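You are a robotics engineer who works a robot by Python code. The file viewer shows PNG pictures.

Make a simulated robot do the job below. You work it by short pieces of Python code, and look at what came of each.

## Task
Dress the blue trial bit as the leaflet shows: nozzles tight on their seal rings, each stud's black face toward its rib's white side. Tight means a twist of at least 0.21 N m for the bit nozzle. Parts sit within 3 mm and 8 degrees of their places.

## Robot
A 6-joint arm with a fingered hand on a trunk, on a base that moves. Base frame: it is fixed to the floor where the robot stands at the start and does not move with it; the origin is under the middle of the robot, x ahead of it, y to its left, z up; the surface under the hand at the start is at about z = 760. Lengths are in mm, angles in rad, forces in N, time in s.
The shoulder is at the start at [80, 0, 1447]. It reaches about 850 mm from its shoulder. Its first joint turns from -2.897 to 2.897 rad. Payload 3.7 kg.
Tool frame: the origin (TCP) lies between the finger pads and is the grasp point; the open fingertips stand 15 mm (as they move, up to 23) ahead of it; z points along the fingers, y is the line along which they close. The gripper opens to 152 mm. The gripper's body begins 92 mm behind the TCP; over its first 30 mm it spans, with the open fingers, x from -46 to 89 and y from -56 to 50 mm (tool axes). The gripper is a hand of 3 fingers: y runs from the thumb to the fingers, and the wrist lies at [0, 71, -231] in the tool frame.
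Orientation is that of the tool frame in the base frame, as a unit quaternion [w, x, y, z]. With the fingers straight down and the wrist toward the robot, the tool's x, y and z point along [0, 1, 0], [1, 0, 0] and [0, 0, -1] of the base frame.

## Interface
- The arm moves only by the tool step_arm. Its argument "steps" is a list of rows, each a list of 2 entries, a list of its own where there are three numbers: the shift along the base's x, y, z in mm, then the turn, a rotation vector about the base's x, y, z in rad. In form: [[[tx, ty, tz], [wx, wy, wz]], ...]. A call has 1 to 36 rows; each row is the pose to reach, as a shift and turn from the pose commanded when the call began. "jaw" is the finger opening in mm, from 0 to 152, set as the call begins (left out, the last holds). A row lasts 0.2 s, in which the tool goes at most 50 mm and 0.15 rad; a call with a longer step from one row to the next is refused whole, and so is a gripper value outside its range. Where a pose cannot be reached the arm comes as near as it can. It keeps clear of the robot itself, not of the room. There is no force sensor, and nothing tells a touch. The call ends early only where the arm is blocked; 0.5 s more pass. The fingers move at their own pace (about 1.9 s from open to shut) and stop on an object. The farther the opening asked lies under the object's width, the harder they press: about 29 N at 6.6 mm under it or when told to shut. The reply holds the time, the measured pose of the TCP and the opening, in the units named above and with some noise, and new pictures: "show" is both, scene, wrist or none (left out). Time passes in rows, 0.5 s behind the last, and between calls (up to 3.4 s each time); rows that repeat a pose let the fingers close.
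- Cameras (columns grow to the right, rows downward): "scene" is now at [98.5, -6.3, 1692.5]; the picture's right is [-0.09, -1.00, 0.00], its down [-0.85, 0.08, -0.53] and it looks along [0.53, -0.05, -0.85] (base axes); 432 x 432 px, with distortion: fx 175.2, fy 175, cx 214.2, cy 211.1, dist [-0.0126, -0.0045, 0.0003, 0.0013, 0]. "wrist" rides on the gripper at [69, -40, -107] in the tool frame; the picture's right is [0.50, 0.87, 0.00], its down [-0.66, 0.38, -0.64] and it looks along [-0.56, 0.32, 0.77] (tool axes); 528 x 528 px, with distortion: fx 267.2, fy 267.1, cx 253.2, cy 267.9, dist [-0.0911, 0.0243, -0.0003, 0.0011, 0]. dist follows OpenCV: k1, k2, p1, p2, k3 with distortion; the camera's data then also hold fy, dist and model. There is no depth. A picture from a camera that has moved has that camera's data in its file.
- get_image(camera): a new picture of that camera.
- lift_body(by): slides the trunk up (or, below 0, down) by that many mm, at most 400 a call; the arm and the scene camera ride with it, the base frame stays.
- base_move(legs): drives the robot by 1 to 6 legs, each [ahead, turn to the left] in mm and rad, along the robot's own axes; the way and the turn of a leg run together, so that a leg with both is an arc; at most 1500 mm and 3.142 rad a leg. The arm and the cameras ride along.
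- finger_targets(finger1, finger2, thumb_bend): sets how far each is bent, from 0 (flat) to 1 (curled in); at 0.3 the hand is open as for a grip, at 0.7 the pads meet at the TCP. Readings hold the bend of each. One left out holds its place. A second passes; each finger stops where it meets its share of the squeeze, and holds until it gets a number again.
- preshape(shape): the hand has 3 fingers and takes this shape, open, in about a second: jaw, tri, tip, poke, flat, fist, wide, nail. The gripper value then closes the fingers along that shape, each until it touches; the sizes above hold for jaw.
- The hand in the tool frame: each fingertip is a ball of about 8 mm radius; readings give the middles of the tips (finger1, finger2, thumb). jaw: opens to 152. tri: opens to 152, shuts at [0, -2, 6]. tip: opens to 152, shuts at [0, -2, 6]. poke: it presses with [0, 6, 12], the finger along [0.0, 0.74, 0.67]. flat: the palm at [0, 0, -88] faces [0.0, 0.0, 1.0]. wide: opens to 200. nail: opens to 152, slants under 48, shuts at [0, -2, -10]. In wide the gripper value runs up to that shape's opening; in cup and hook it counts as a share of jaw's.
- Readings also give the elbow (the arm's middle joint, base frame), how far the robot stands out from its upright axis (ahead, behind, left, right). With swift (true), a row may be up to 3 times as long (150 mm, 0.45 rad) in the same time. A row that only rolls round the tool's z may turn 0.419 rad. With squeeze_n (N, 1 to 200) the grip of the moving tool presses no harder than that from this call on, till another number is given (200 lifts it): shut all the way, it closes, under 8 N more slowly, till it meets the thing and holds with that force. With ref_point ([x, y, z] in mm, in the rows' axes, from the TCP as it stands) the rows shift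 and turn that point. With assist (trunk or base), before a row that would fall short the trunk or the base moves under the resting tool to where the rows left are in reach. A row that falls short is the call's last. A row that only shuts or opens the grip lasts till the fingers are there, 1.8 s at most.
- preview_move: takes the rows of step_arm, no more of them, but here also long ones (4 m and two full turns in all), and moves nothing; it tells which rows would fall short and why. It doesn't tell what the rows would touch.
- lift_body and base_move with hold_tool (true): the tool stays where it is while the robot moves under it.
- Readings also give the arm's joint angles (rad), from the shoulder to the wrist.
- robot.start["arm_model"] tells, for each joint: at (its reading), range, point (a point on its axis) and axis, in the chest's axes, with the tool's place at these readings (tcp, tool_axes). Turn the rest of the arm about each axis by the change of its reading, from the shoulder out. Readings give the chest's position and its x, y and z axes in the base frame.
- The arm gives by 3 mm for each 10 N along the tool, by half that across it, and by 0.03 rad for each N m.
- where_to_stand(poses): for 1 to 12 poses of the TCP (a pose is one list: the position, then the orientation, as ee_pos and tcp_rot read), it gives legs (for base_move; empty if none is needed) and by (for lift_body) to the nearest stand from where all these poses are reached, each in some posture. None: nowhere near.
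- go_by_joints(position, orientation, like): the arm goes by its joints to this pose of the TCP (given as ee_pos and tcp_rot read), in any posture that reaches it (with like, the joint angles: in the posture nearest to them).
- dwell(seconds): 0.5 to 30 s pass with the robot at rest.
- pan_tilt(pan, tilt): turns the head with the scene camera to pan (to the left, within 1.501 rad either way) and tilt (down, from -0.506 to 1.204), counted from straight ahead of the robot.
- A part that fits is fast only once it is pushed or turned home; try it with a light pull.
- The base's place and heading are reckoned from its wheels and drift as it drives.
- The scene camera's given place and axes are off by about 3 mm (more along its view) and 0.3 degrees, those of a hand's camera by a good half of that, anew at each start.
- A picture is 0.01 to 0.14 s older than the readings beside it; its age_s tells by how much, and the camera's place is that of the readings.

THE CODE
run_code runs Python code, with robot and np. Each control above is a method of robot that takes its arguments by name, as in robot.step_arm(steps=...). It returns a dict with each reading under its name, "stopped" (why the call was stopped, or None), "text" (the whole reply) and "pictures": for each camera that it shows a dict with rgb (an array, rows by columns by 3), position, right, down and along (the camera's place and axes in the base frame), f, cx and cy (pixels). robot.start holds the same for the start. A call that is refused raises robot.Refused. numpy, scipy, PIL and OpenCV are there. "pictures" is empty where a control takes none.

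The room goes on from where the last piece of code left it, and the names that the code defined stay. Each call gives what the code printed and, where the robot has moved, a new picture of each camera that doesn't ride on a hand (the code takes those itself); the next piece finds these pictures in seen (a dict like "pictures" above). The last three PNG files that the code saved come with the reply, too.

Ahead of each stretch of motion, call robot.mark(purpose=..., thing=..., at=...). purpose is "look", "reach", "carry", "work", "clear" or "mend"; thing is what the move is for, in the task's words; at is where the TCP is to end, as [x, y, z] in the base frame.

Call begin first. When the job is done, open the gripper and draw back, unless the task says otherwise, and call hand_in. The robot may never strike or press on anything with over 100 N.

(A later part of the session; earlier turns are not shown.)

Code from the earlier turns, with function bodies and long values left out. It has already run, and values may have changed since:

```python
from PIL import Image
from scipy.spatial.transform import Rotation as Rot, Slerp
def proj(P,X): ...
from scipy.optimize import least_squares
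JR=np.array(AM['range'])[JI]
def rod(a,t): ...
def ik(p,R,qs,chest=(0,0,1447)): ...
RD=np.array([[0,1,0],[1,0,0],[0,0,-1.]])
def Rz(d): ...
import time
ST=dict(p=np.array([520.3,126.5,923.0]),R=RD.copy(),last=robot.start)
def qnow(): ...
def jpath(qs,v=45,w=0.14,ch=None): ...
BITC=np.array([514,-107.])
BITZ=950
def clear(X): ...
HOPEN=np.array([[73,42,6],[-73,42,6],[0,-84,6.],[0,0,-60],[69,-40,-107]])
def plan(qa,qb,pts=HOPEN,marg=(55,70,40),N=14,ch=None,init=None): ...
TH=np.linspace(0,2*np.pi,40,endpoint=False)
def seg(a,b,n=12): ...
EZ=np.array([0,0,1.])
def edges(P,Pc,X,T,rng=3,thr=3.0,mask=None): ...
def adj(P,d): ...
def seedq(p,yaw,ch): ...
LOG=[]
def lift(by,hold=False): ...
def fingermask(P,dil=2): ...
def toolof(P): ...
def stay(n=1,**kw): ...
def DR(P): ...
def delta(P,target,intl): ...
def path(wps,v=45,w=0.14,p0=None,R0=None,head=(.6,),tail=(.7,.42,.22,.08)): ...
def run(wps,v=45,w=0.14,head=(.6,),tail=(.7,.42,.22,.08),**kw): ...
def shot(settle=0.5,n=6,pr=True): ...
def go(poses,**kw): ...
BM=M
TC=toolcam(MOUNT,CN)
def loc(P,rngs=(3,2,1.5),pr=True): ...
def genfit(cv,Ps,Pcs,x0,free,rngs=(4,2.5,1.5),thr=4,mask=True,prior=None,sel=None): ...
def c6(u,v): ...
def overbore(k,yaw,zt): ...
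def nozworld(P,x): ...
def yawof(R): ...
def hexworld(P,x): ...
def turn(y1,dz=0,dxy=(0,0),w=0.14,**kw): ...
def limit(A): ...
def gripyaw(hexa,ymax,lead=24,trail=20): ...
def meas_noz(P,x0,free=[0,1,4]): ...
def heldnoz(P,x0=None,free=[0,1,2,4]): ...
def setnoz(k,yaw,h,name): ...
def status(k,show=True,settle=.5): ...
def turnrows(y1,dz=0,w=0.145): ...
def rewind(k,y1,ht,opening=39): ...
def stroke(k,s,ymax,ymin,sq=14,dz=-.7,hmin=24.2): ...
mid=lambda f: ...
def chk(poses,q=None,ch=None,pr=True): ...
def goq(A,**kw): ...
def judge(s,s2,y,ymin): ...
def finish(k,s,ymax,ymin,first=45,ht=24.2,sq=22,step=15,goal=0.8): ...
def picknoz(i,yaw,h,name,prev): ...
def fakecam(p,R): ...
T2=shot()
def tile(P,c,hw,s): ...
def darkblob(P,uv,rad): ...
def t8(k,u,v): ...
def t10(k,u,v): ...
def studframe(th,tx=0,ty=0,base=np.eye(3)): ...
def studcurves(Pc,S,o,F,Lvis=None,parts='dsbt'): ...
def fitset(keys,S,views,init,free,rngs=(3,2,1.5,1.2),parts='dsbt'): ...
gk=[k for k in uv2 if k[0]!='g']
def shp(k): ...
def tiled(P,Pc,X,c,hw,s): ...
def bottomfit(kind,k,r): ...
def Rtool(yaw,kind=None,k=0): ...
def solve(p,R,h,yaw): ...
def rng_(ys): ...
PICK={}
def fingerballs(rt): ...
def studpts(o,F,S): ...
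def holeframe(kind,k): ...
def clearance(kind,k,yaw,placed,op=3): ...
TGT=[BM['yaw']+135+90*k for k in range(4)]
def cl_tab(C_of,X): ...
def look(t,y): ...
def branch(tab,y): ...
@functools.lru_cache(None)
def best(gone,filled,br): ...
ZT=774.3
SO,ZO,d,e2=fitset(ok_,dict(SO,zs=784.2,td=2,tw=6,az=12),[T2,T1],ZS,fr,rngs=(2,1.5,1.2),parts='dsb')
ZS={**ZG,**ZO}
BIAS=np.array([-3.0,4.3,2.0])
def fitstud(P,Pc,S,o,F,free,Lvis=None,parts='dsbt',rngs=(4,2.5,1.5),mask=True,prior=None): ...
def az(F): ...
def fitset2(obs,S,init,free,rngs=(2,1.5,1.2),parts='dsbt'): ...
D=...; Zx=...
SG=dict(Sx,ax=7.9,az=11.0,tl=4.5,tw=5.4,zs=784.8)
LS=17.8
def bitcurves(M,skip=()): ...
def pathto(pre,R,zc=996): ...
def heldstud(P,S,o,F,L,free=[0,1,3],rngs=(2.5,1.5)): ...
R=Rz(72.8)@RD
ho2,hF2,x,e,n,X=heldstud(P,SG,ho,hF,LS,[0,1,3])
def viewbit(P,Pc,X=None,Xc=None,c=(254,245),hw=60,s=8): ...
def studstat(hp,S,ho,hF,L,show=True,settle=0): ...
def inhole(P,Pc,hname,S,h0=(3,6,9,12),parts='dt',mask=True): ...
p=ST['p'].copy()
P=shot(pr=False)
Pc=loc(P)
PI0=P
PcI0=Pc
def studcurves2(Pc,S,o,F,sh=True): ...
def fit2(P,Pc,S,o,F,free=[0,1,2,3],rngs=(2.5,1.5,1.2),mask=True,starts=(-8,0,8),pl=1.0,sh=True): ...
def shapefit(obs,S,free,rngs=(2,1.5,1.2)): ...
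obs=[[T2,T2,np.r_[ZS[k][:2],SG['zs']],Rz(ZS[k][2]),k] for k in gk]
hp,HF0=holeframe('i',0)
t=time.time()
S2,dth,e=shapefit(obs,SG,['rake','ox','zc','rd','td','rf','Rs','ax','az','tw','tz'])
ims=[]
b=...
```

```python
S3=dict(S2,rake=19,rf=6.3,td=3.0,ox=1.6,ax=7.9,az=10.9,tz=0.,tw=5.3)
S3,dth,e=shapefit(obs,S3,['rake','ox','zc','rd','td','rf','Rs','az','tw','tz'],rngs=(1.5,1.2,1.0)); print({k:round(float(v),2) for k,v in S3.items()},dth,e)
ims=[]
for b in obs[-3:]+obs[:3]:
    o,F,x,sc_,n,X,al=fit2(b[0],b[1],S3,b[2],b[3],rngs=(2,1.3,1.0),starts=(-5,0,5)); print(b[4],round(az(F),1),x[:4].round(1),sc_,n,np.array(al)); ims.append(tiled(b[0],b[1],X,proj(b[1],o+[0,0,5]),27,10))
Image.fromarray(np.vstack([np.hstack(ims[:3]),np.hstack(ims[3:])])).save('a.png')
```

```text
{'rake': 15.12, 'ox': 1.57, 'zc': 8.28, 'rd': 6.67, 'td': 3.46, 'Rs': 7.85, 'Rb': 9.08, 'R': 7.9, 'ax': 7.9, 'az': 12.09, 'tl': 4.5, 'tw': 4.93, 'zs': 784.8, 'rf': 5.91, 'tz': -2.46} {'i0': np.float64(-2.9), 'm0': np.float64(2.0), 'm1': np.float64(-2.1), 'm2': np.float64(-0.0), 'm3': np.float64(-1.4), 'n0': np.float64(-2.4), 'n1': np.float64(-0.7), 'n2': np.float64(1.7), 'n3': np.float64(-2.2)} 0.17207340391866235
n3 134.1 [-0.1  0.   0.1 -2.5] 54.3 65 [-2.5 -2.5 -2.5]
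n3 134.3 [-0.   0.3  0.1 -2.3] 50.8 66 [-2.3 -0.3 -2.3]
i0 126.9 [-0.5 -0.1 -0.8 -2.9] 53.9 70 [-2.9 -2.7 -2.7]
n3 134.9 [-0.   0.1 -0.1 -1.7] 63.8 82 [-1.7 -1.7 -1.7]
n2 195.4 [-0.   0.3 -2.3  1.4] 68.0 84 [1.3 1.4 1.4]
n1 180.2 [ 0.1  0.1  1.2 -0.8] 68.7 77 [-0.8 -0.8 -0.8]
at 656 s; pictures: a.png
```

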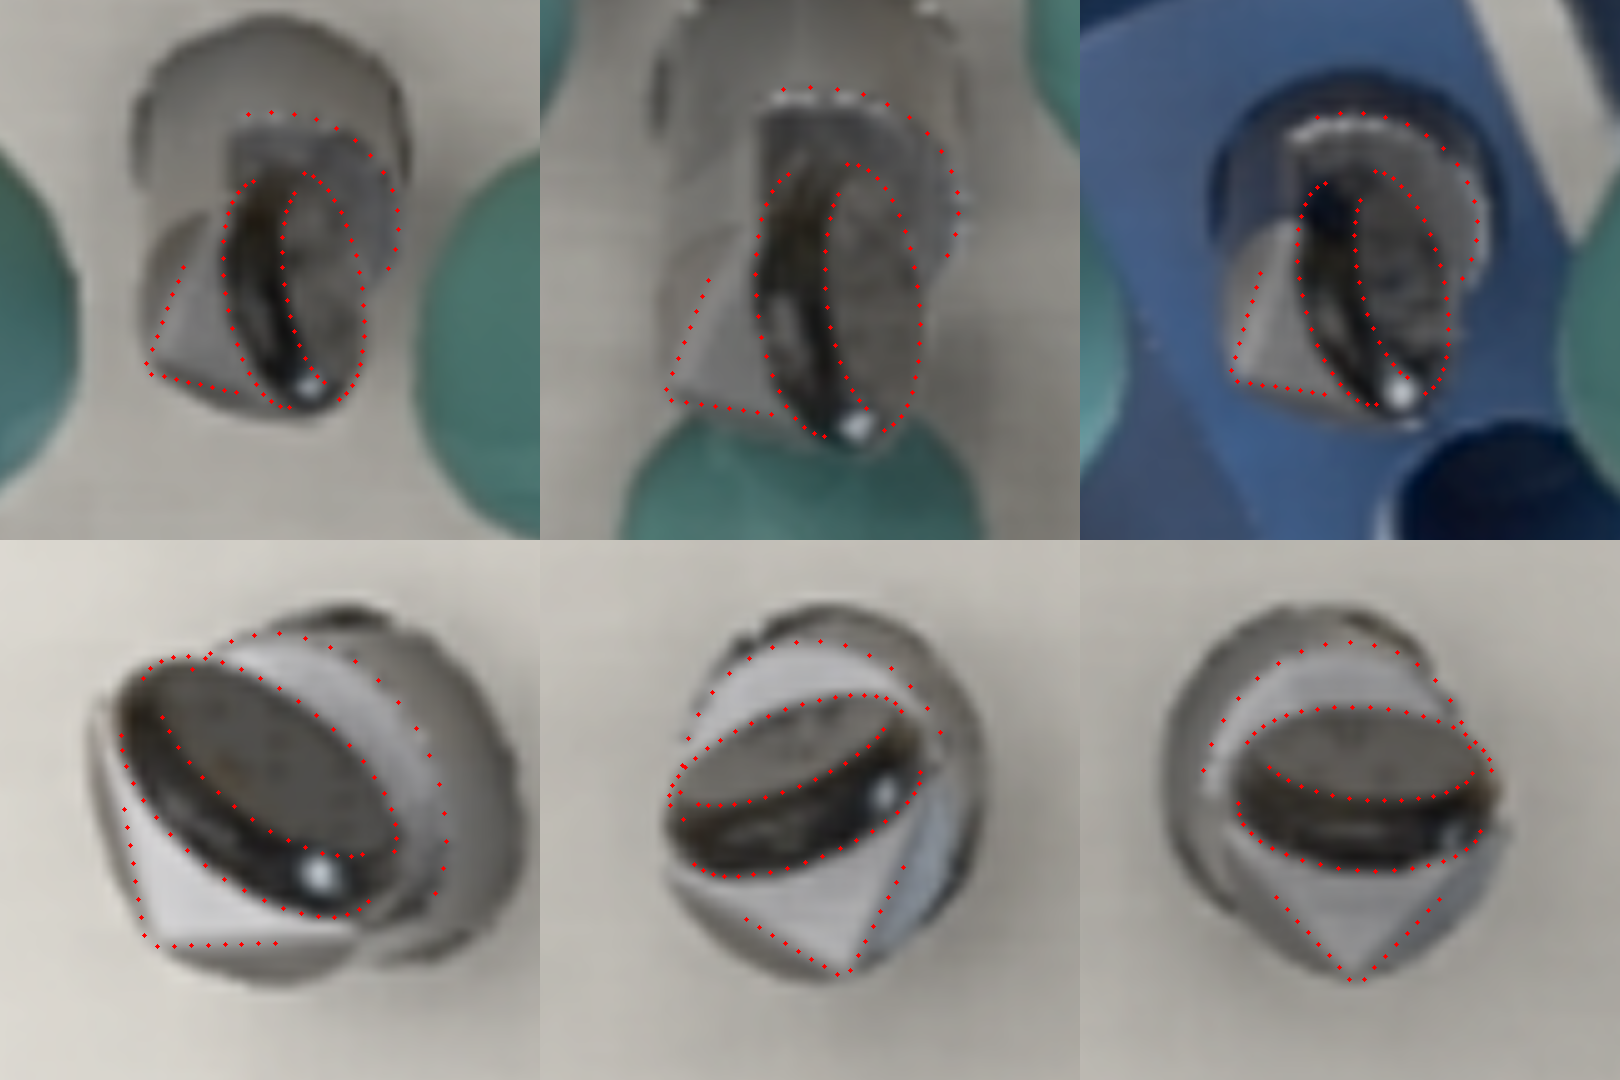

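```python
SG=dict(S3,zs=784.8)
for k in gk: ZS[k][2]+=dth[k]
STATE={}
def pickstud(s_,yaw,h,name,path_=None,op=26,zt=6.3):
    S=shp(s_); c=np.r_[ZS[s_][:2],S['zs']]; R=Rz(yaw)@RD; p=ST['p'].copy(); by=h-ST['last']['chest position'][2]
    pre=c-BIAS+[0,0,S['zc']+S['rd']+17+7-by]; Rm=Slerp([0,1],Rot.from_matrix([ST['R'],R]))
    robot.mark(purpose='reach',thing=name,at=(c+[0,0,6]).round().tolist())
    if path_ is None:
        f=np.clip((-250-p[1])/(pre[1]-p[1]),.25,.8); zc=max(1002,pre[2]-10)
        run([(np.r_[p[:2]+(pre-p)[:2]*.08,zc-2],Rm(.06).as_matrix()),(np.r_[p[:2]+(pre-p)[:2]*f,zc],Rm(f).as_matrix()),(pre,R)],jaw=op+(3 if s_[0]=='g' else 0))
    else: path_(pre,R)
    lift(round(by,1)); P=shot(pr=False); P['d']=np.zeros(6)
    o,F,x,e,n,X=fitstud(P,P,S,c,Rz(ZS[s_][2]),[0,1],S['zs']-ZT,parts='db',rngs=(6,3,1.5))
    o,F,x,sc_,n,X,al=fit2(P,P,S,o,F,[0,1,3],rngs=(2,1.3,1.0),starts=(-4,0,4),pl=.2); d=delta(P,o,[0,.7,zt])
    print('stud',o.round(1),'face %.1f (tray fit %.1f)'%(az(F),ZS[s_][2]),sc_,n,'move',d.round(1)); assert np.linalg.norm(d[:2])<7 and sc_>20
    im0=tiled(P,P,X,proj(P,o+[0,0,5]),30,8)
    run([(ST['p']+[d[0],d[1],d[2]*.3],R),(ST['p']+d,R)],v=12,tail=(.6,.3,.1))
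    P=shot(0,pr=False); P['d']=np.zeros(6); o1,F1,x,sc_,n,X,al=fit2(P,P,S,o,F,[0,1,3],rngs=(3,1.5,1.0),starts=(0,),pl=.2); d=delta(P,o1,[0,.7,zt]); print('left',d.round(1),'face %.1f'%az(F1),sc_,n)
    im1=tiled(P,P,X,proj(P,o+[0,0,5]),30,8)
    if np.linalg.norm(d[:2])>2.2 or d[2]<-1.3: go([(ST['p']+d*.9,R)])
    stay(1,jaw=0,squeeze_n=10); P=shot(0,pr=False); tp,tR=toolof(P)
    ho,hF,x,sc_,n,X,al=fit2(P,TC,S,(o1-tp)@tR,tR.T@F1,[0,1,3],rngs=(3,1.5,1.0),starts=(-4,0,4),pl=.2,mask=False,sh=False)
    print('held',ho.round(1),'face %.1f'%az(tR@hF),sc_,n,'tips',P['tips'].tolist()); STATE.update(s=s_,ho=ho,hF=hF,tips=P['tips'],rel0=tR.T@Rz(ZS[s_][2]))
    Image.fromarray(np.hstack([im0,im1,tiled(P,TC,X,proj(TC,ho-[0,0,5]),30,8)])).save('a.png')
BIAS=np.array([-3.0,4.5,2.3])
pickstud('m0',67.5,1335,'grey stud 2')
```

```text
t 658.5 fk [ 457.2 -324.6  955.6] err [-3.7  5.9  1.2] [ 0.3 -0.2 -0.1] grip 24.9 q [ 0.57  0.58  1.07 -0.68 -1.52 -1.75] h 1468.0 
t 660.7 lift: chest 1468.0 -> 1338.7 pos [457.8, -324.8, 823.7] err [-3.1  5.7  2.2] None
stud [ 458.6 -326.1  784.8] face 194.9 (tray fit 196.0) 49.2 65 move [  0.   -1.4 -31.7]
t 662.6 fk [ 459.  -325.8  791.5] err [-1.9  6.1  1.7] [ 0.2 -0.2 -0. ] grip 24.9 q [ 0.57  0.61  0.88 -0.69 -1.39 -1.66] h 1338.7 
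left [-0.7 -1.2 -0.4] face 194.1 44.0 60
t 663.3 fk [ 459.3 -326.6  792.8] err [-1.7  5.3  3. ] [ 0.  -0.3 -0. ] grip 6.3 q [ 0.57  0.61  0.89 -0.7  -1.4  -1.66] h 1338.8 
held [-1.   0.4  8. ] face 193.6 39.3 52 tips [[13.6, 8.5, 7.8], [-12.9, 7.0, 8.2], [-0.1, -13.8, 8.5]]
at 663 s; pictures: scene, a.png
```

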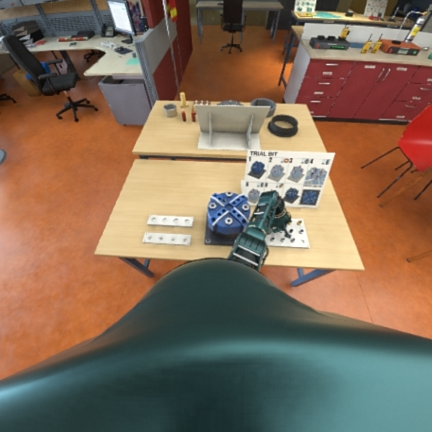

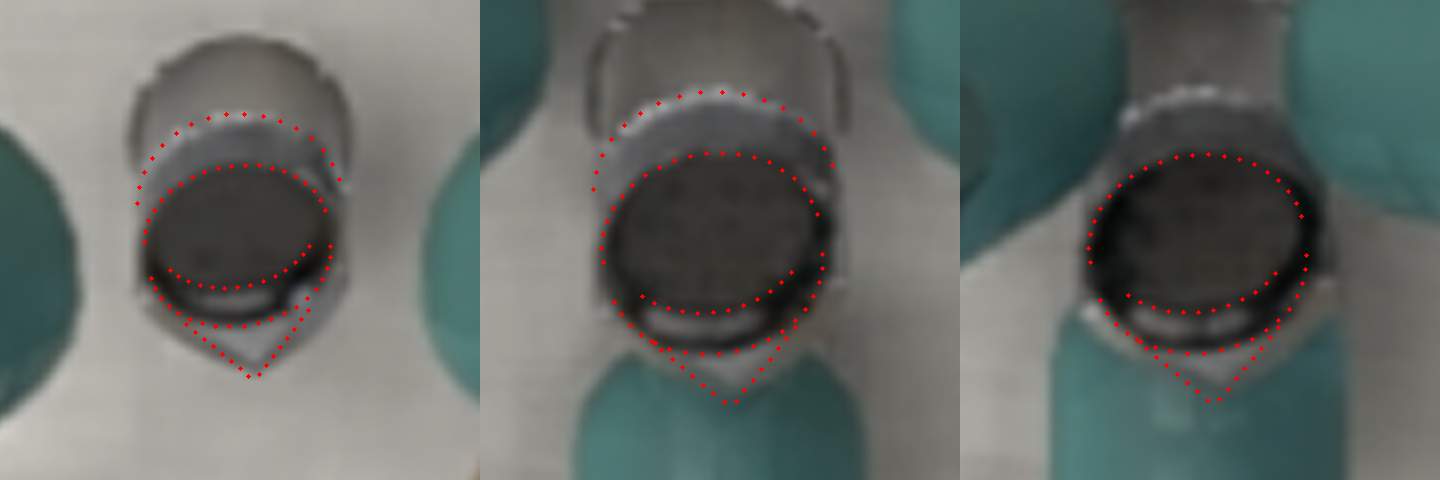

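```python
def checkheld(S,settle=.5,save=True):
    P=shot(settle,pr=False); tp,tR=toolof(P)
    ho,hF,x,sc_,n,X,al=fit2(P,TC,S,STATE['ho'],STATE['hF'],[0,1,3],rngs=(3,1.5,1.0),starts=(-4,0,4),pl=.2,mask=False,sh=False)
    print('held',ho.round(1),'face %.1f'%az(tR@hF),sc_,n,'tips',P['tips'].tolist(),'grip',ST['last']['grip_width'],'fk',tp.round(1)); STATE.update(ho=ho,hF=hF,tips=P['tips'])
    if save: Image.fromarray(tiled(P,TC,X,(254,245),50,8)).save('a.png')
    return P
P=checkheld(SG)
```

```text
held [-1.7  0.8  8. ] face 189.9 39.9 56 tips [[11.8, 6.0, 6.4], [-11.4, 6.5, 5.9], [0.4, -12.8, 6.5]] grip 11.6 fk [ 458.3 -325.9  791.1]
at 664 s; pictures: scene, a.png
```

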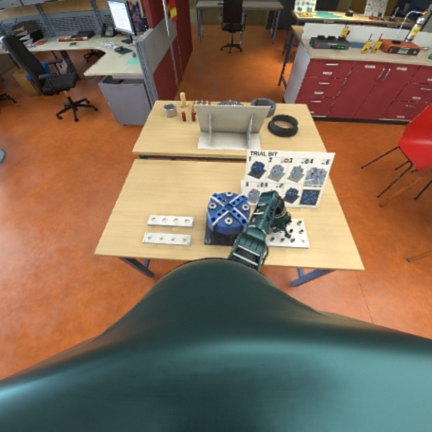

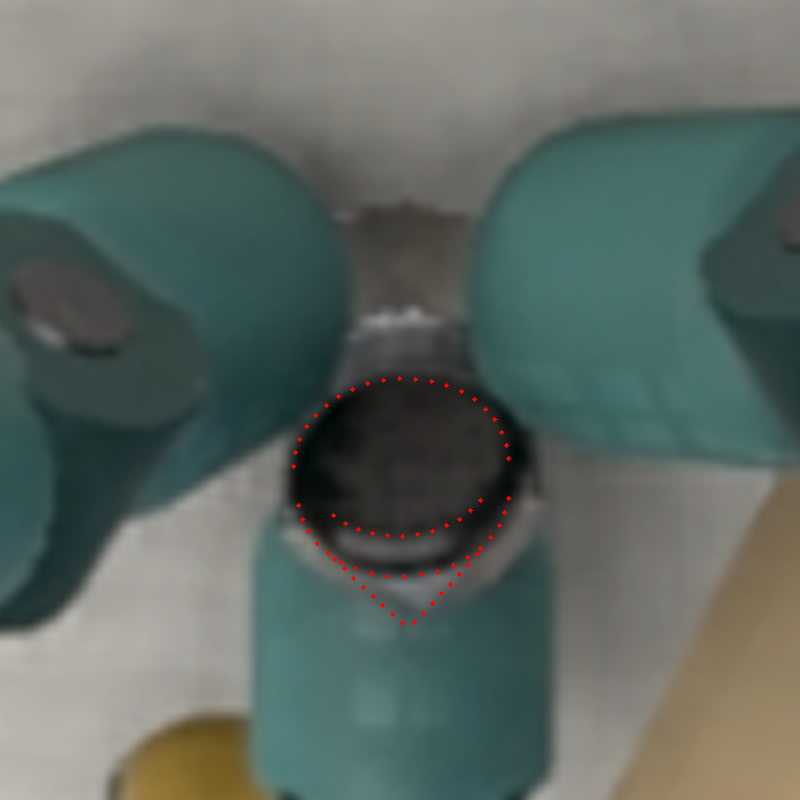

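```python
def tipcentre(T):
    A=2*(T[1:,:2]-T[0,:2]); b=(T[1:,:2]**2).sum(1)-(T[0,:2]**2).sum(); return np.linalg.solve(A,b)
def heldfit(P,S,L,zs=(5,6.5,8),tilt=True):
    c=tipcentre(P['tips'])*.6+np.array([0,.5])*.4; best=None
    for z in zs:
        r=fit2(P,TC,S,np.r_[c,z],STATE['hF'],[0,1,2,3],rngs=(3,1.5,1.0),starts=(-3,3),pl=1.2,mask=False,sh=False)
        if best is None or r[3]>best[3]: best=r
    o,F=best[:2]; X=best[5]; bot=o-F[:,2]*L
    if tilt:
        # the shank's end shows between the two near fingers: it gives the sideways lean
        v=TC['position']-o; ac=np.arctan2(v@F[:,1],v@F[:,0]); an=ac+np.radians(np.linspace(-30,30,14)); side=-np.sin(ac)*F[:,0]+np.cos(ac)*F[:,1]; fw=np.cos(ac)*F[:,0]+np.sin(ac)*F[:,1]
        cv=lambda x:(bot+side*x[0]+fw*x[1]+S['R']*(np.cos(an)[:,None]*F[:,0]+np.sin(an)[:,None]*F[:,1]),-np.sin(an)[:,None]*F[:,0]+np.cos(an)[:,None]*F[:,1])
        x,e,n=genfit(cv,[P],[TC],[0,0],[0,1],rngs=(3,1.5),thr=3,mask=True,prior=lambda z:z*np.array([.5,.2])); X=np.vstack([X,cv(x)[0]]); print('  shank end offset (side, toward camera)',x.round(2),e,n)
        if n>=9: bot=bot+side*np.clip(x[0],-1.5,1.5)*.7+fw*np.clip(x[1],-2,2)*.7
    print('  held',o.round(1),'tips centre',c.round(1),'end',bot.round(1),'score',best[3],best[4],np.array(best[6])); STATE.update(ho=o,hF=F); return o,F,bot,X
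def yawfor(hname,hF):
    return (TGT[int(hname[1])]-az(RD@hF))%360
def carry(hname,h,name,path_=None):
    S=shp(STATE['s']); L=LS if hname[0]!='o' else LO; hp,HF_=holeframe(hname[0],int(hname[1])); n=HF_[:,2]
    robot.mark(purpose='carry',thing=name,at=(hp+n*17).round().tolist())
    lift(round(h-ST['last']['chest position'][2],1)); P=shot(0,pr=False); o,F,bot,X=heldfit(P,S,L); im0=tiled(P,TC,X,(254,245),45,8)
    yaw=yawfor(hname,F); print('place yaw %.1f (from tray fit %.1f)'%(yaw,yawfor(hname,STATE['rel0'])))
    R=Rtool(yaw,hname[0],int(hname[1])); pre=hp-BIAS+n*7-R@bot
    if path_ is None: run(pathto(pre,R,zc=max(1000,pre[2]+14)))
    else: path_(pre,R)
    P=shot(pr=False); Pc=loc(P); o,F,bot,X=heldfit(P,S,L); tp,tR=toolof(Pc); d=delta(P,hp,bot); f=HF_.T@tR@F[:,0]; turn_=np.degrees(np.arctan2(f[1],f[0]))
    print('end to hole',d.round(1),'in hole axes',(HF_.T@d).round(1),'turn %.1f'%turn_,'vis-cmd',(tp-ST['p']).round(1)); STATE.update(P=P,bot=bot,turn=turn_,hname=hname,name=name)
    Image.fromarray(np.hstack([im0,viewbit(P,Pc,X,TC,hw=45)])).save('a.png')
SKIP=('i0',)
carry('i1',1475,'grey stud 2')
```

```text
t 666.0 lift: chest 1338.7 -> 1473.0 pos [459.4, -325.4, 928.1] err [-1.5  6.5  2. ] None
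  shank end offset (side, toward camera) [-0.06 -0.25] 0.04 15
  held [ 0.7 -0.2  4.9] tips centre [0.  0.4] end [ 0.6 -0.2 22.7] score 42.4 49 [6.2 5.3]
place yaw 87.2 (from tray fit 87.3)
t 668.4 fk [498.  -81.6 976.3] err [-1.5  4.3  1.6] [-0.1 -0.2 -0.2] grip 11.5 q [ 0.02  0.38  1.46 -0.72 -1.8  -1.73] h 1473.0 
loc [ 0.15  0.19  0.85  0.52 -2.07  0.44] med 0.21 inl 293 / 365
  shank end offset (side, toward camera) [ 0.17 -0.28] 0.06 16
  held [ 1.3 -0.4  4. ] tips centre [0.  0.4] end [ 1.2 -0.5 21.8] score 41.8 54 [0.9 1. ]
end to hole [-1.4  0.2 -8.3] in hole axes [ 1.  -1.  -8.3] turn 0.7 vis-cmd [-1.1  4.6  2.6]
at 669 s; pictures: scene, a.png
```

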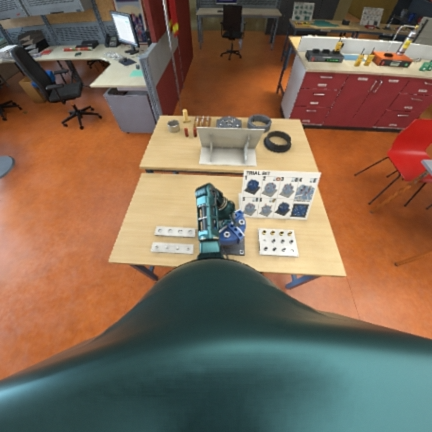

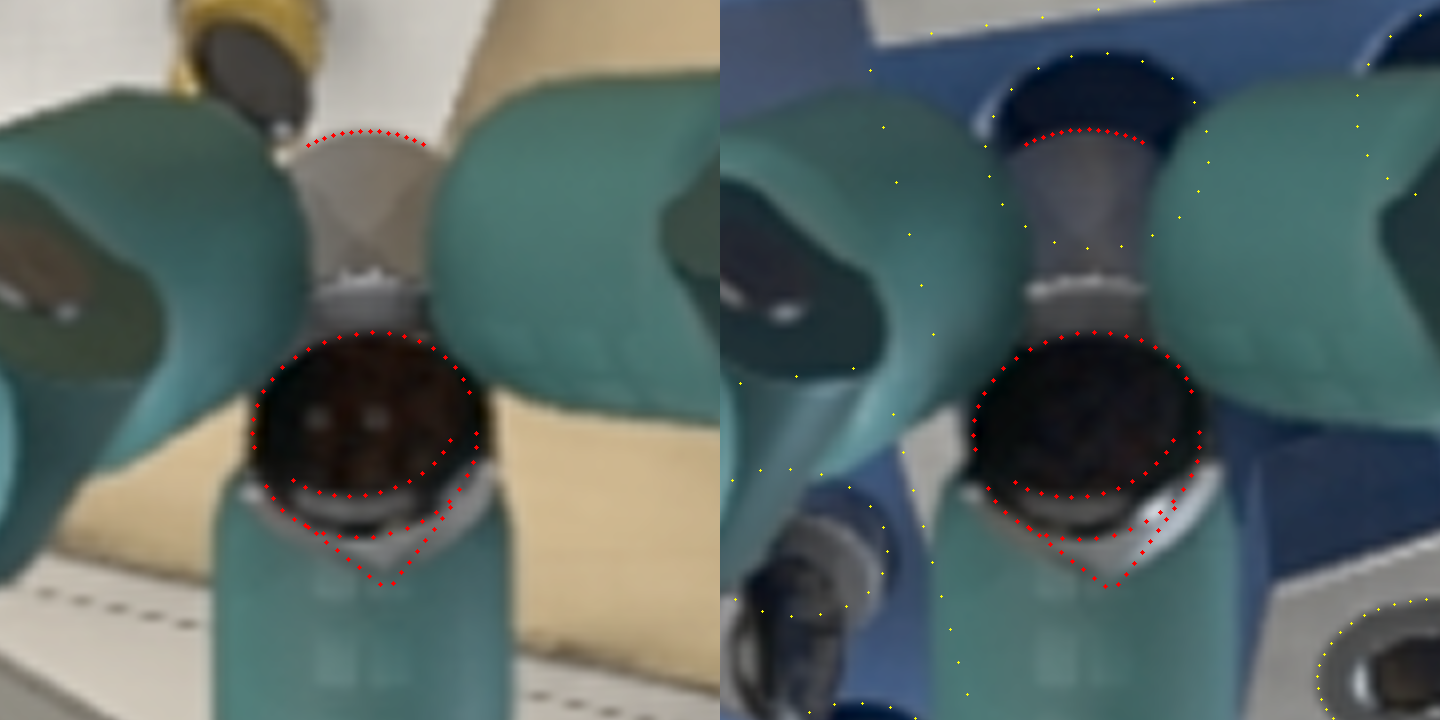

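```python
import inspect
print(BIAS,HOPEN,JR,BITC,BITZ,SKIP,BM,ZS, ST['p'], qnow())
P=STATE['P']; Pc=adj(P,P['d'])
Image.fromarray(viewbit(P,Pc,hw=60)).save('a.png')
```

```text
[-3.   4.5  2.3] [[  73.   42.    6.]
 [ -73.   42.    6.]
 [   0.  -84.    6.]
 [   0.    0.  -60.]
 [  69.  -40. -107.]] [[-2.862  2.862]
 [-1.152  2.164]
 [ 0.035  2.566]
 [-2.862  2.862]
 [-2.007  0.96 ]
 [-3.002  3.002]] [ 514. -107.] 950 ('i0',) {'cx': np.float64(513.9896817940223), 'cy': np.float64(-106.60622201331998), 'yaw': np.float64(-9.182869798513769), 'zf': np.float64(932.9501333783702), 'zr': np.float64(947.305677766909), 'Rn': 72.0, 'rn': np.float64(12.810119143770683), 'rs': np.float64(8.12870747324614), 'i0': 32.9, 'i1': 30.9, 'i2': 33.0, 'i3': 31.0, 'm0': 59.9, 'm1': 57.9, 'm2': 60.0, 'm3': 58.0, 'ro': np.float64(90.32647665214644), 'kn': np.float64(76.86335462870956), 'tl': np.float64(26.222369040771138), 'rg': np.float64(9.864184206515677), 'hw': np.float64(15.997962543011992), 'ww': np.float64(11.391131344654855), 'end': np.float64(108.08571824374118)} {'n3': array([ 384.777, -466.06 ,  134.399]), 'n2': array([ 392.915, -416.602,  195.703]), 'n1': array([ 400.745, -367.312,  180.244]), 'n0': array([ 408.703, -317.861,  170.861]), 'm3': array([ 434.062, -473.945,  170.167]), 'm2': array([ 442.054, -424.591,  149.999]), 'm1': array([ 449.992, -375.327,  135.507]), 'm0': array([ 457.92 , -325.995,  196.04 ]), 'g3': array([ 483.347, -481.958,  192.448]), 'g2': array([ 491.277, -432.694,  180.779]), 'g1': array([ 499.211, -383.368,  171.24 ]), 'g0': array([ 507.178, -334.028,  155.535])} [499.519 -85.928 974.719] [ 0.023  0.382  1.464 -0.721 -1.796 -1.728]
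at 669 s; pictures: a.png
```

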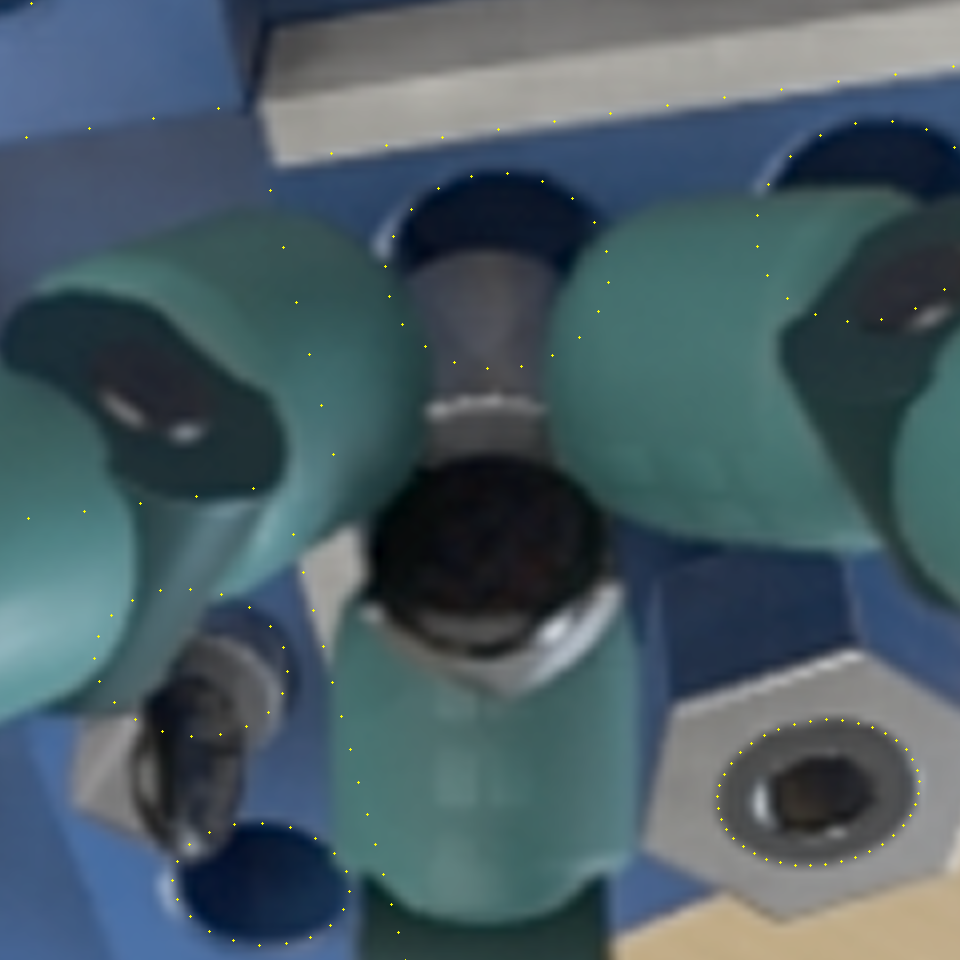

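```python
def endfix(bot,tips,wt=.7):
    v=bot-TC['position']; v/=np.linalg.norm(v); c=tipcentre(tips)*.6+np.array([0,.5])*.4
    t=((c-bot[:2])@v[:2])/(v[:2]@v[:2]); return bot+v*t*wt
def lower(wt=.7,ht=18.):
    hname=STATE['hname']; S=shp(STATE['s']); L=LS if hname[0]!='o' else LO; hp,HF_=holeframe(hname[0],int(hname[1])); n=HF_[:,2]
    P=STATE['P']; bot=endfix(STATE['bot'],P['tips'],wt); d=delta(P,hp,bot); dn=d@n; lat=d-n*dn; tp,tR=toolof(adj(P,P['d']))
    R=rod(n,-np.radians(STATE['turn']))@ST['R'] if abs(STATE['turn'])>1.2 else ST['R']
    tot=(tp-hp)@n-ht; p=ST['p'].copy(); print('end',bot.round(1),'lat',lat.round(1),'gap',round(-dn,1),'total',round(tot,1))
    robot.mark(purpose='carry',thing=STATE['name'],at=(hp+n*17).round().tolist())
    g=-dn; zs=[g*.25,g*.55,g*.8,g+.3]; zs+=list(np.linspace(g+.3,tot,max(2,int(np.ceil((tot-g)/1.8))+1))[1:])
    fs=[.8,1,1]+[1]*20
    go([(p+lat*f-n*z,R) for z,f in zip(zs,fs)])
    STATE['free']=tp-p
    return stat()
def stat(settle=0):
    hname=STATE['hname']; S=shp(STATE['s']); L=LS if hname[0]!='o' else LO; hp,HF_=holeframe(hname[0],int(hname[1])); n=HF_[:,2]
    P=shot(settle,pr=False); Pc=loc(P,pr=False); tp,tR=toolof(Pc)
    o,F,x,sc_,m,X,al=fit2(P,TC,S,STATE['ho'],STATE['hF'],[0,1,3],rngs=(3,1.5,1.0),starts=(-3,3),pl=.2,mask=False,sh=False)
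    w=tp+tR@o; v=w-Pc['position']; v/=np.linalg.norm(v); wl=HF_.T@(w-hp); vl=HF_.T@v; t=(-wl[:2]@vl[:2])/(vl[:2]@vl[:2]); c=wl+vl*t; f=HF_.T@tR@F[:,0]
    print('tool-hole',(HF_.T@(tp-hp)).round(1),'give',(HF_.T@(tp-ST['p']-STATE['free'])).round(1),'stud in tool',o.round(1),'shoulder over hole',c.round(1),'turn %.1f'%np.degrees(np.arctan2(f[1],f[0])),sc_,m,'grip',ST['last']['grip_width'])
    Image.fromarray(viewbit(P,Pc,X,TC)).save('a.png'); STATE.update(P2=P,tool=HF_.T@(tp-hp),sh=c,turn2=np.degrees(np.arctan2(f[1],f[0])))
    return P,Pc
P,Pc=lower()
```

```text
end [ 0.3  0.  23.4] lat [-2.3 -0.3  0. ] gap 6.7 total 12.1
t 670.5 fk [495.2 -81.  964.3] err [-2.   5.2  1.6] [-0.1 -0.2 -0.2] grip 11.5 q [ 0.02  0.37  1.44 -0.72 -1.77 -1.7 ] h 1473.0 
tool-hole [ 0.3 -0.8 17.8] give [ 0.4 -1.  -0.2] stud in tool [ 1.4 -0.4  4. ] shoulder over hole [-0.2 -1.1 11.4] turn 1.6 39.8 52 grip 11.5
at 671 s; pictures: scene, a.png
```

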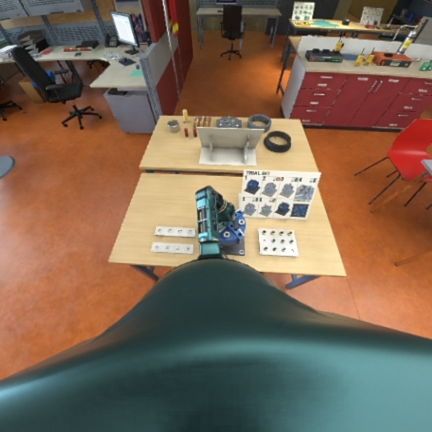

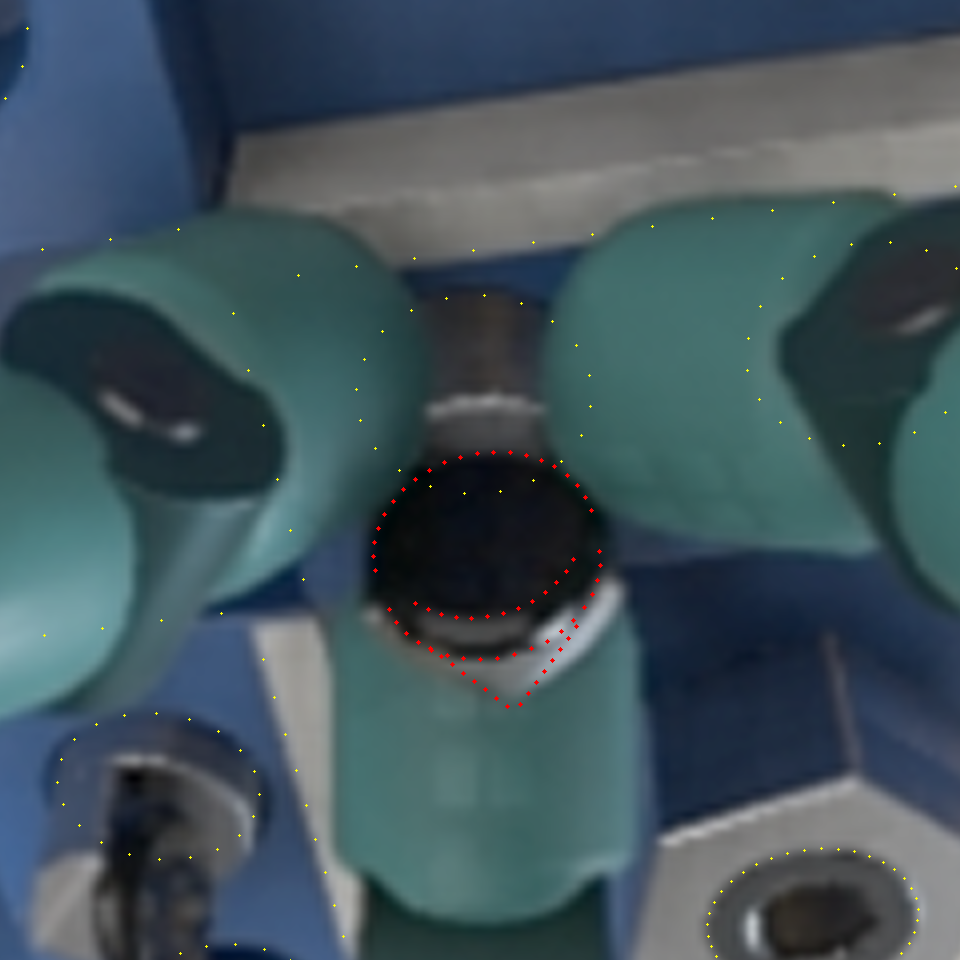

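```python
def release(op=22):
    global SKIP
    hname=STATE['hname']; S=shp(STATE['s']); hp,HF_=holeframe(hname[0],int(hname[1])); n=HF_[:,2]; ex=3 if hname[0]=='o' else 0
    robot.mark(purpose='clear',thing=STATE['name'],at=(hp+n*45).round().tolist())
    stay(1,jaw=op+ex); p=ST['p'].copy(); R=ST['R']
    go([(p+n*z,R) for z in (4,12,21,26,27)],jaw=27+ex)
    SKIP=tuple(SKIP)+(hname,)
    return verify(hname)
def verify(hname,settle=0,P=None):
    S=SO if hname[0]=='o' else SG; hp,HF_=holeframe(hname[0],int(hname[1])); n=HF_[:,2]
    if P is None: P=shot(settle,pr=False)
    Pc=loc(P); best=None
    for h in (2,4,6,9):
        r=fit2(P,Pc,S,hp+n*h,HF_,[0,1,2,3],starts=(-10,-5,0,5,10),pl=2.)
        if best is None or r[3]>best[3]: best=r
    o,F=best[:2]; f=HF_.T@F[:,0]
    print(hname,'shoulder in hole axes',(HF_.T@(o-hp)).round(1),'turn %.1f'%np.degrees(np.arctan2(f[1],f[0])),'score',best[3],best[4],np.array(best[6]))
    c=proj(Pc,hp+n*8); Image.fromarray(np.hstack([tile(P,c,35,10),tiled(P,Pc,best[5],c,35,10)])).save('a.png')
    return P,Pc
P,Pc=release()
```

```text
t 671.7 fk [495.2 -79.9 963.7] err [-2.1  6.3  1. ] [-0.1 -0.2 -0.2] grip 23.6 q [ 0.02  0.37  1.44 -0.72 -1.77 -1.7 ] h 1473.0 
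t 673.2 fk [493.9 -80.5 991.9] err [-3.3  5.6  2.2] [-0.  -0.2 -0.1] grip 27.4 q [ 0.02  0.38  1.53 -0.73 -1.84 -1.77] h 1473.0 
loc [-0.26  0.07  0.54 -0.09 -2.2  -0.44] med 0.19 inl 310 / 362
i1 shoulder in hole axes [ 1.  -0.2  5.7] turn 2.3 score 55.3 70 [ 0.5 -0.1  0.9  2.3  3.3]
at 673 s; pictures: scene, a.png
```

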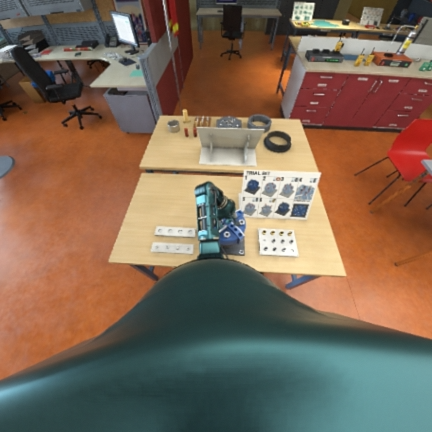

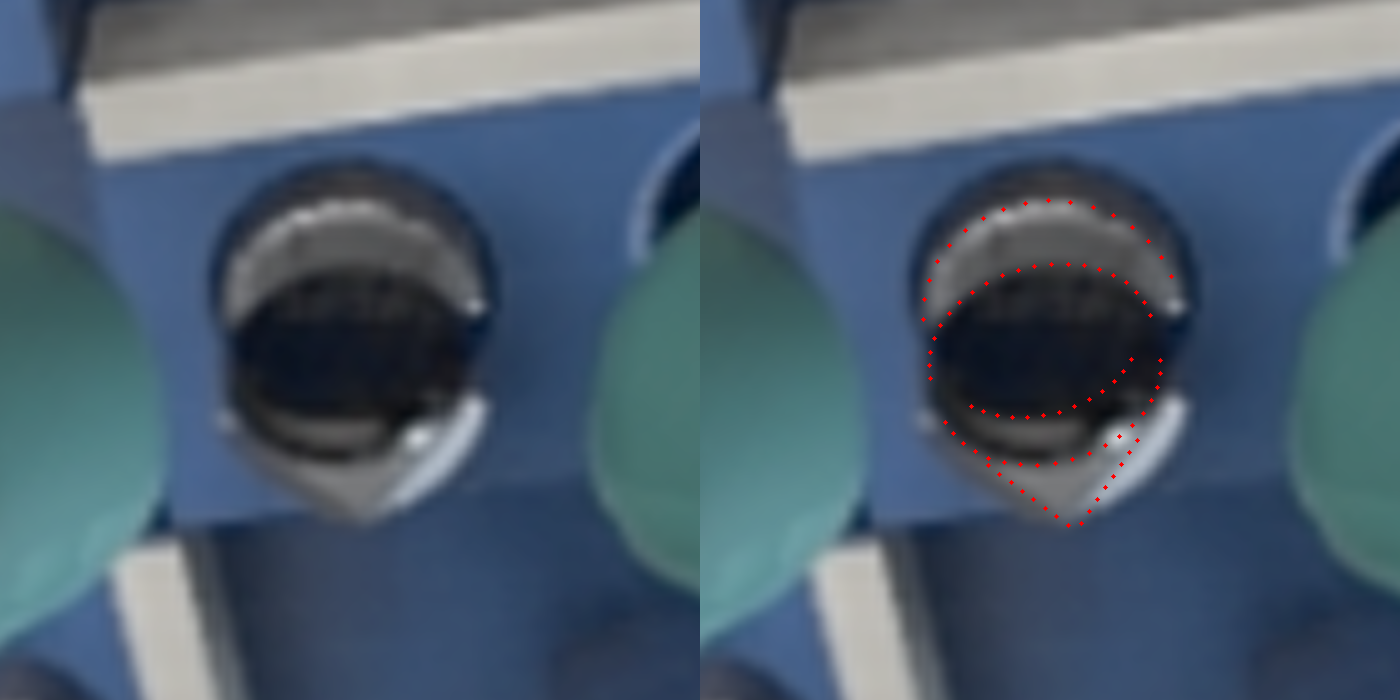

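```python
print(PICK['m3'].get(80),PICK['m3'].get(85))
pickstud('m3',82.5,1280,'grey stud 3')
```

```text
[1280, 1240, 1200, 1160, 1120] [1280, 1240, 1200, 1160, 1120]
t 675.9 fk [ 434.9 -473.  1015.5] err [-2.2  5.4  1.1] [-0.1  0.  -0. ] grip 28.3 q [ 0.83  0.85  0.75 -0.56 -1.16 -2.16] h 1473.0 
t 678.8 lift: chest 1473.0 -> 1281.0 pos [435.3, -471.7, 823.3] err [-1.8  6.7  1.8] None
stud [ 435.4 -474.   784.8] face 170.2 (tray fit 170.2) 60.1 70 move [ -0.6  -1.2 -32.4]
t 681.0 fk [ 435.5 -473.4  789.6] err [-1.   6.3  0.5] [-0.2 -0.1 -0. ] grip 24.8 q [ 0.83  0.9   0.51 -0.62 -1.   -2.04] h 1281.0 
left [ 0.2 -1.6  1.5] face 171.1 44.9 58
t 682.0 fk [ 435.3 -473.6  790.1] err [-1.1  6.1  1. ] [-0.2 -0.1 -0. ] grip 21.4 q [ 0.83  0.9   0.51 -0.62 -1.01 -2.04] h 1281.0 
held [-0.6 -0.8  5.3] face 170.9 42.1 57 tips [[12.0, 7.3, 4.1], [-11.7, 6.6, 4.1], [0.4, -15.0, 4.4]]
at 682 s; pictures: scene, a.png
```

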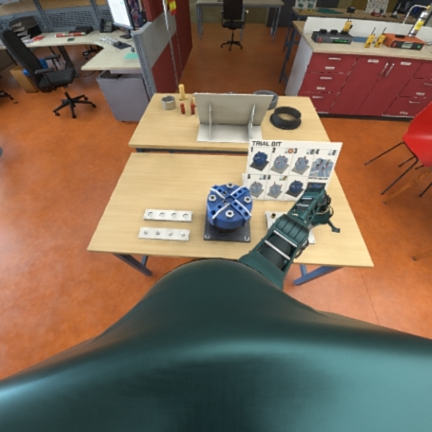

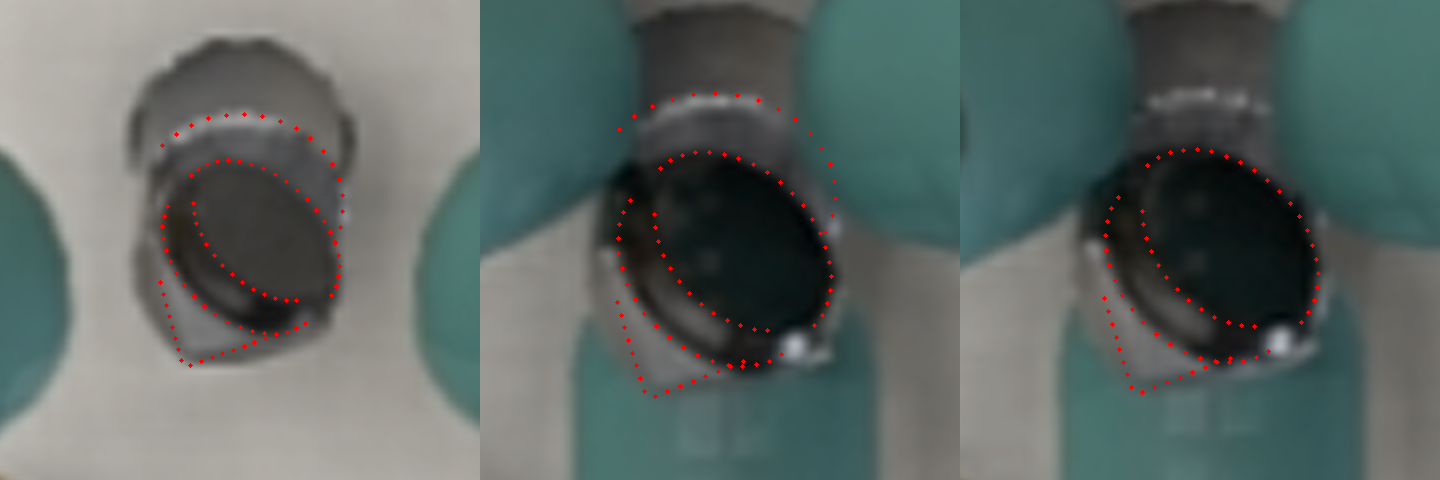

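```python
P=checkheld(SG)
BITZ=965
HHELD=np.array([[0,0,23.],[40,25,-30],[-40,25,-30],[0,-45,-30],[69,-40,-107],[89,-56,-107],[-46,50,-110],[0,71,-231]])
def flipplan(pre,R,h,pts=HHELD,qa=None,p0=None,R0=None,up0=0,up1=22,n1=EZ,marg=(32,70,60),N=14,v=45):
    ch=np.array([0,-1,h]); p0=ST['p'] if p0 is None else p0; R0=ST['R'] if R0 is None else R0
    qa,e=ik(p0+[0,0,up0],R0,qnow() if qa is None else qa,ch); assert e<.5,e
    pb=pre+n1*up1; qb,e=ik(pb,R,seedq(pb,yawof(R),ch),ch); assert e<.5,e
    Q=plan(qa,qb,pts=pts,marg=marg,N=N,ch=ch); W=jpath(Q,ch=ch)
    W=([(p0+[0,0,up0],R0)] if up0 else [])+W+([(pre,R)] if up1 else [])
    A=path(W,p0=p0,R0=R0,v=v); C=np.array([clear(p+pts@R_.T).min(0) for p,R_ in A])
    return W,A,Q,C
def showplan(A,C):
    for (p,R_),c in zip(A,C): print(p.round(),'tilt %.0f'%np.degrees(np.arccos(-R_[2,2])),c.round())
h=1475; hp,HF_=holeframe('i',2); yaw=yawfor('i2',STATE['hF']); R=Rtool(yaw); pre=hp-BIAS+EZ*7-R@np.array([0,0,23])
W,A,Q,C=flipplan(pre,R,h-2,p0=ST['p']+[0,0,h-ST['last']['chest position'][2]])
print(yaw,len(A)); print(Q.round(2)); showplan(A,C)
```

```text
held [-0.4 -1.   5.3] face 169.7 42.1 54 tips [[12.0, 7.3, 4.1], [-11.7, 6.6, 4.1], [0.4, -15.0, 4.4]] grip 21.2 fk [ 435.3 -473.6  790.1]
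218.60017522428143 34
[[ 0.84  0.99  0.33 -0.66 -0.93 -1.98]
 [ 0.84  0.93  0.43 -0.58 -1.02 -1.71]
 [ 0.83  0.88  0.53 -0.49 -1.1  -1.43]
 [ 0.81  0.82  0.63 -0.41 -1.19 -1.16]
 [ 0.78  0.76  0.73 -0.32 -1.26 -0.88]
 [ 0.75  0.7   0.83 -0.23 -1.33 -0.6 ]
 [ 0.71  0.65  0.93 -0.14 -1.4  -0.32]
 [ 0.67  0.6   1.03 -0.04 -1.45 -0.04]
 [ 0.62  0.56  1.13  0.05 -1.5   0.24]
 [ 0.58  0.53  1.23  0.14 -1.54  0.52]
 [ 0.55  0.5   1.32  0.23 -1.58  0.8 ]
 [ 0.52  0.47  1.42  0.32 -1.6   1.08]
 [ 0.49  0.45  1.5   0.4  -1.62  1.35]
 [ 0.47  0.42  1.58  0.48 -1.63  1.63]
 [ 0.46  0.38  1.63  0.56 -1.63  1.89]
 [ 0.45  0.32  1.65  0.62 -1.61  2.15]]
[ 443. -477.  982.] tilt 3 [247. 223. 184.]
[ 453. -473.  980.] tilt 7 [235. 216. 182.]
[ 463. -469.  978.] tilt 12 [225. 207. 181.]
[ 473. -465.  977.] tilt 16 [214. 197. 180.]
[ 483. -461.  975.] tilt 21 [204. 188. 179.]
[ 493. -456.  974.] tilt 25 [195. 178. 179.]
[ 502. -451.  974.] tilt 29 [187. 170. 179.]
[ 511. -446.  974.] tilt 32 [180. 162. 179.]
[ 520. -441.  974.] tilt 36 [173. 155. 180.]
[ 528. -435.  974.] tilt 39 [156. 149. 181.]
[ 535. -428.  975.] tilt 42 [132. 144. 183.]
[ 542. -421.  977.] tilt 44 [108. 140. 186.]
[ 548. -413.  979.] tilt 46 [ 86. 137. 188.]
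[ 553. -405.  982.] tilt 48 [ 67. 135. 191.]
[ 558. -396.  985.] tilt 49 [ 55. 134. 195.]
[ 562. -386.  989.] tilt 50 [ 51. 134. 198.]
[ 564. -375.  992.] tilt 50 [ 57. 135. 202.]
[ 566. -363.  997.] tilt 50 [ 67. 138. 207.]
[ 567. -351. 1001.] tilt 49 [ 80. 141. 211.]
[ 568. -337. 1006.] tilt 48 [ 78. 146. 215.]
[ 567. -322. 1011.] tilt 46 [ 67. 151. 220.]
[ 565. -307. 1015.] tilt 43 [ 61. 157. 223.]
[ 562. -290. 1019.] tilt 40 [ 59. 164. 226.]
[ 558. -272. 1022.] tilt 37 [ 62. 172. 229.]
[ 553. -254. 1025.] tilt 33 [ 66. 180. 230.]
[ 546. -234. 1026.] tilt 28 [ 50. 189. 230.]
[ 538. -214. 1025.] tilt 23 [ 39. 199. 229.]
[ 529. -193. 1022.] tilt 18 [ 35. 209. 225.]
[ 517. -172. 1016.] tilt 12 [ 28. 219. 218.]
[ 504. -150. 1007.] tilt 6 [ 19. 220. 209.]
[ 492. -133. 1000.] tilt 1 [ 12. 223. 202.]
[ 490. -130.  988.] tilt 0 [  0. 216. 190.]
[ 490. -130.  979.] tilt 0 [ -9. 212. 181.]
[ 490. -130.  975.] tilt 0 [-13. 210. 177.]
at 683 s; pictures: scene, a.png
```

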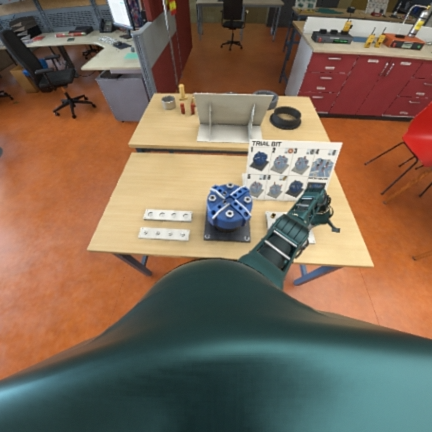

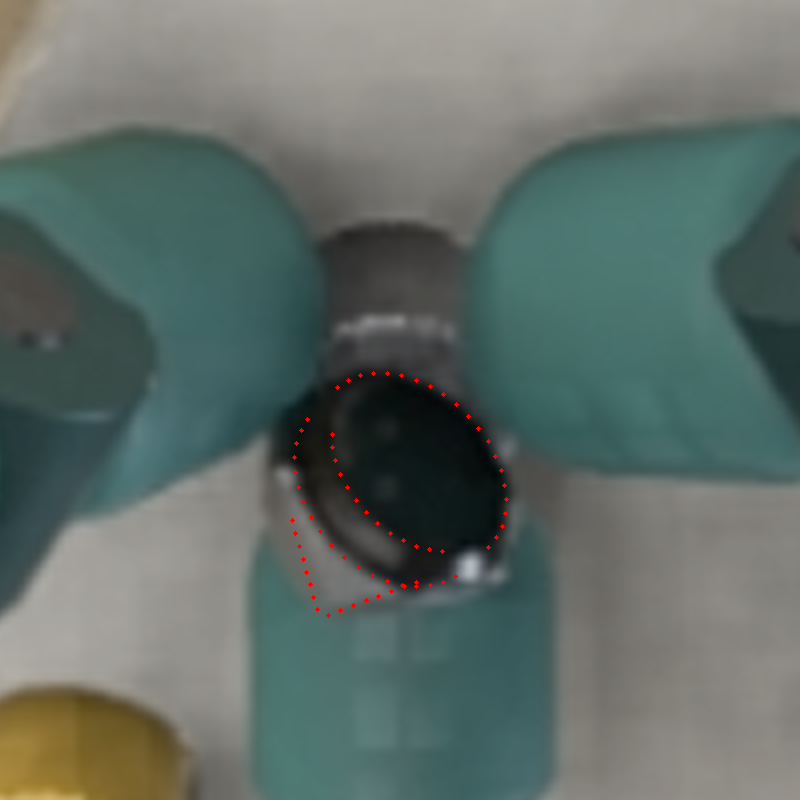

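```python
robot.mark(purpose='carry',thing='grey stud 3',at=(hp+EZ*17).round().tolist())
go([(ST['p']+[0,0,2.5],ST['R'])]*2,jaw=0,squeeze_n=10)
P=checkheld(SG,0)
```

```text
t 683.1 fk [ 434.2 -473.7  792.2] err [-2.2  6.   0.6] [-0.3 -0.2 -0.1] grip 21.1 q [ 0.84  0.88  0.55 -0.61 -1.03 -2.06] h 1281.0 
held [-0.  -1.3  5.3] face 168.2 43.7 59 tips [[12.0, 7.3, 4.1], [-11.7, 6.6, 4.1], [0.4, -15.0, 4.4]] grip 21.1 fk [ 434.2 -473.7  792.2]
at 683 s; pictures: scene, a.png
```

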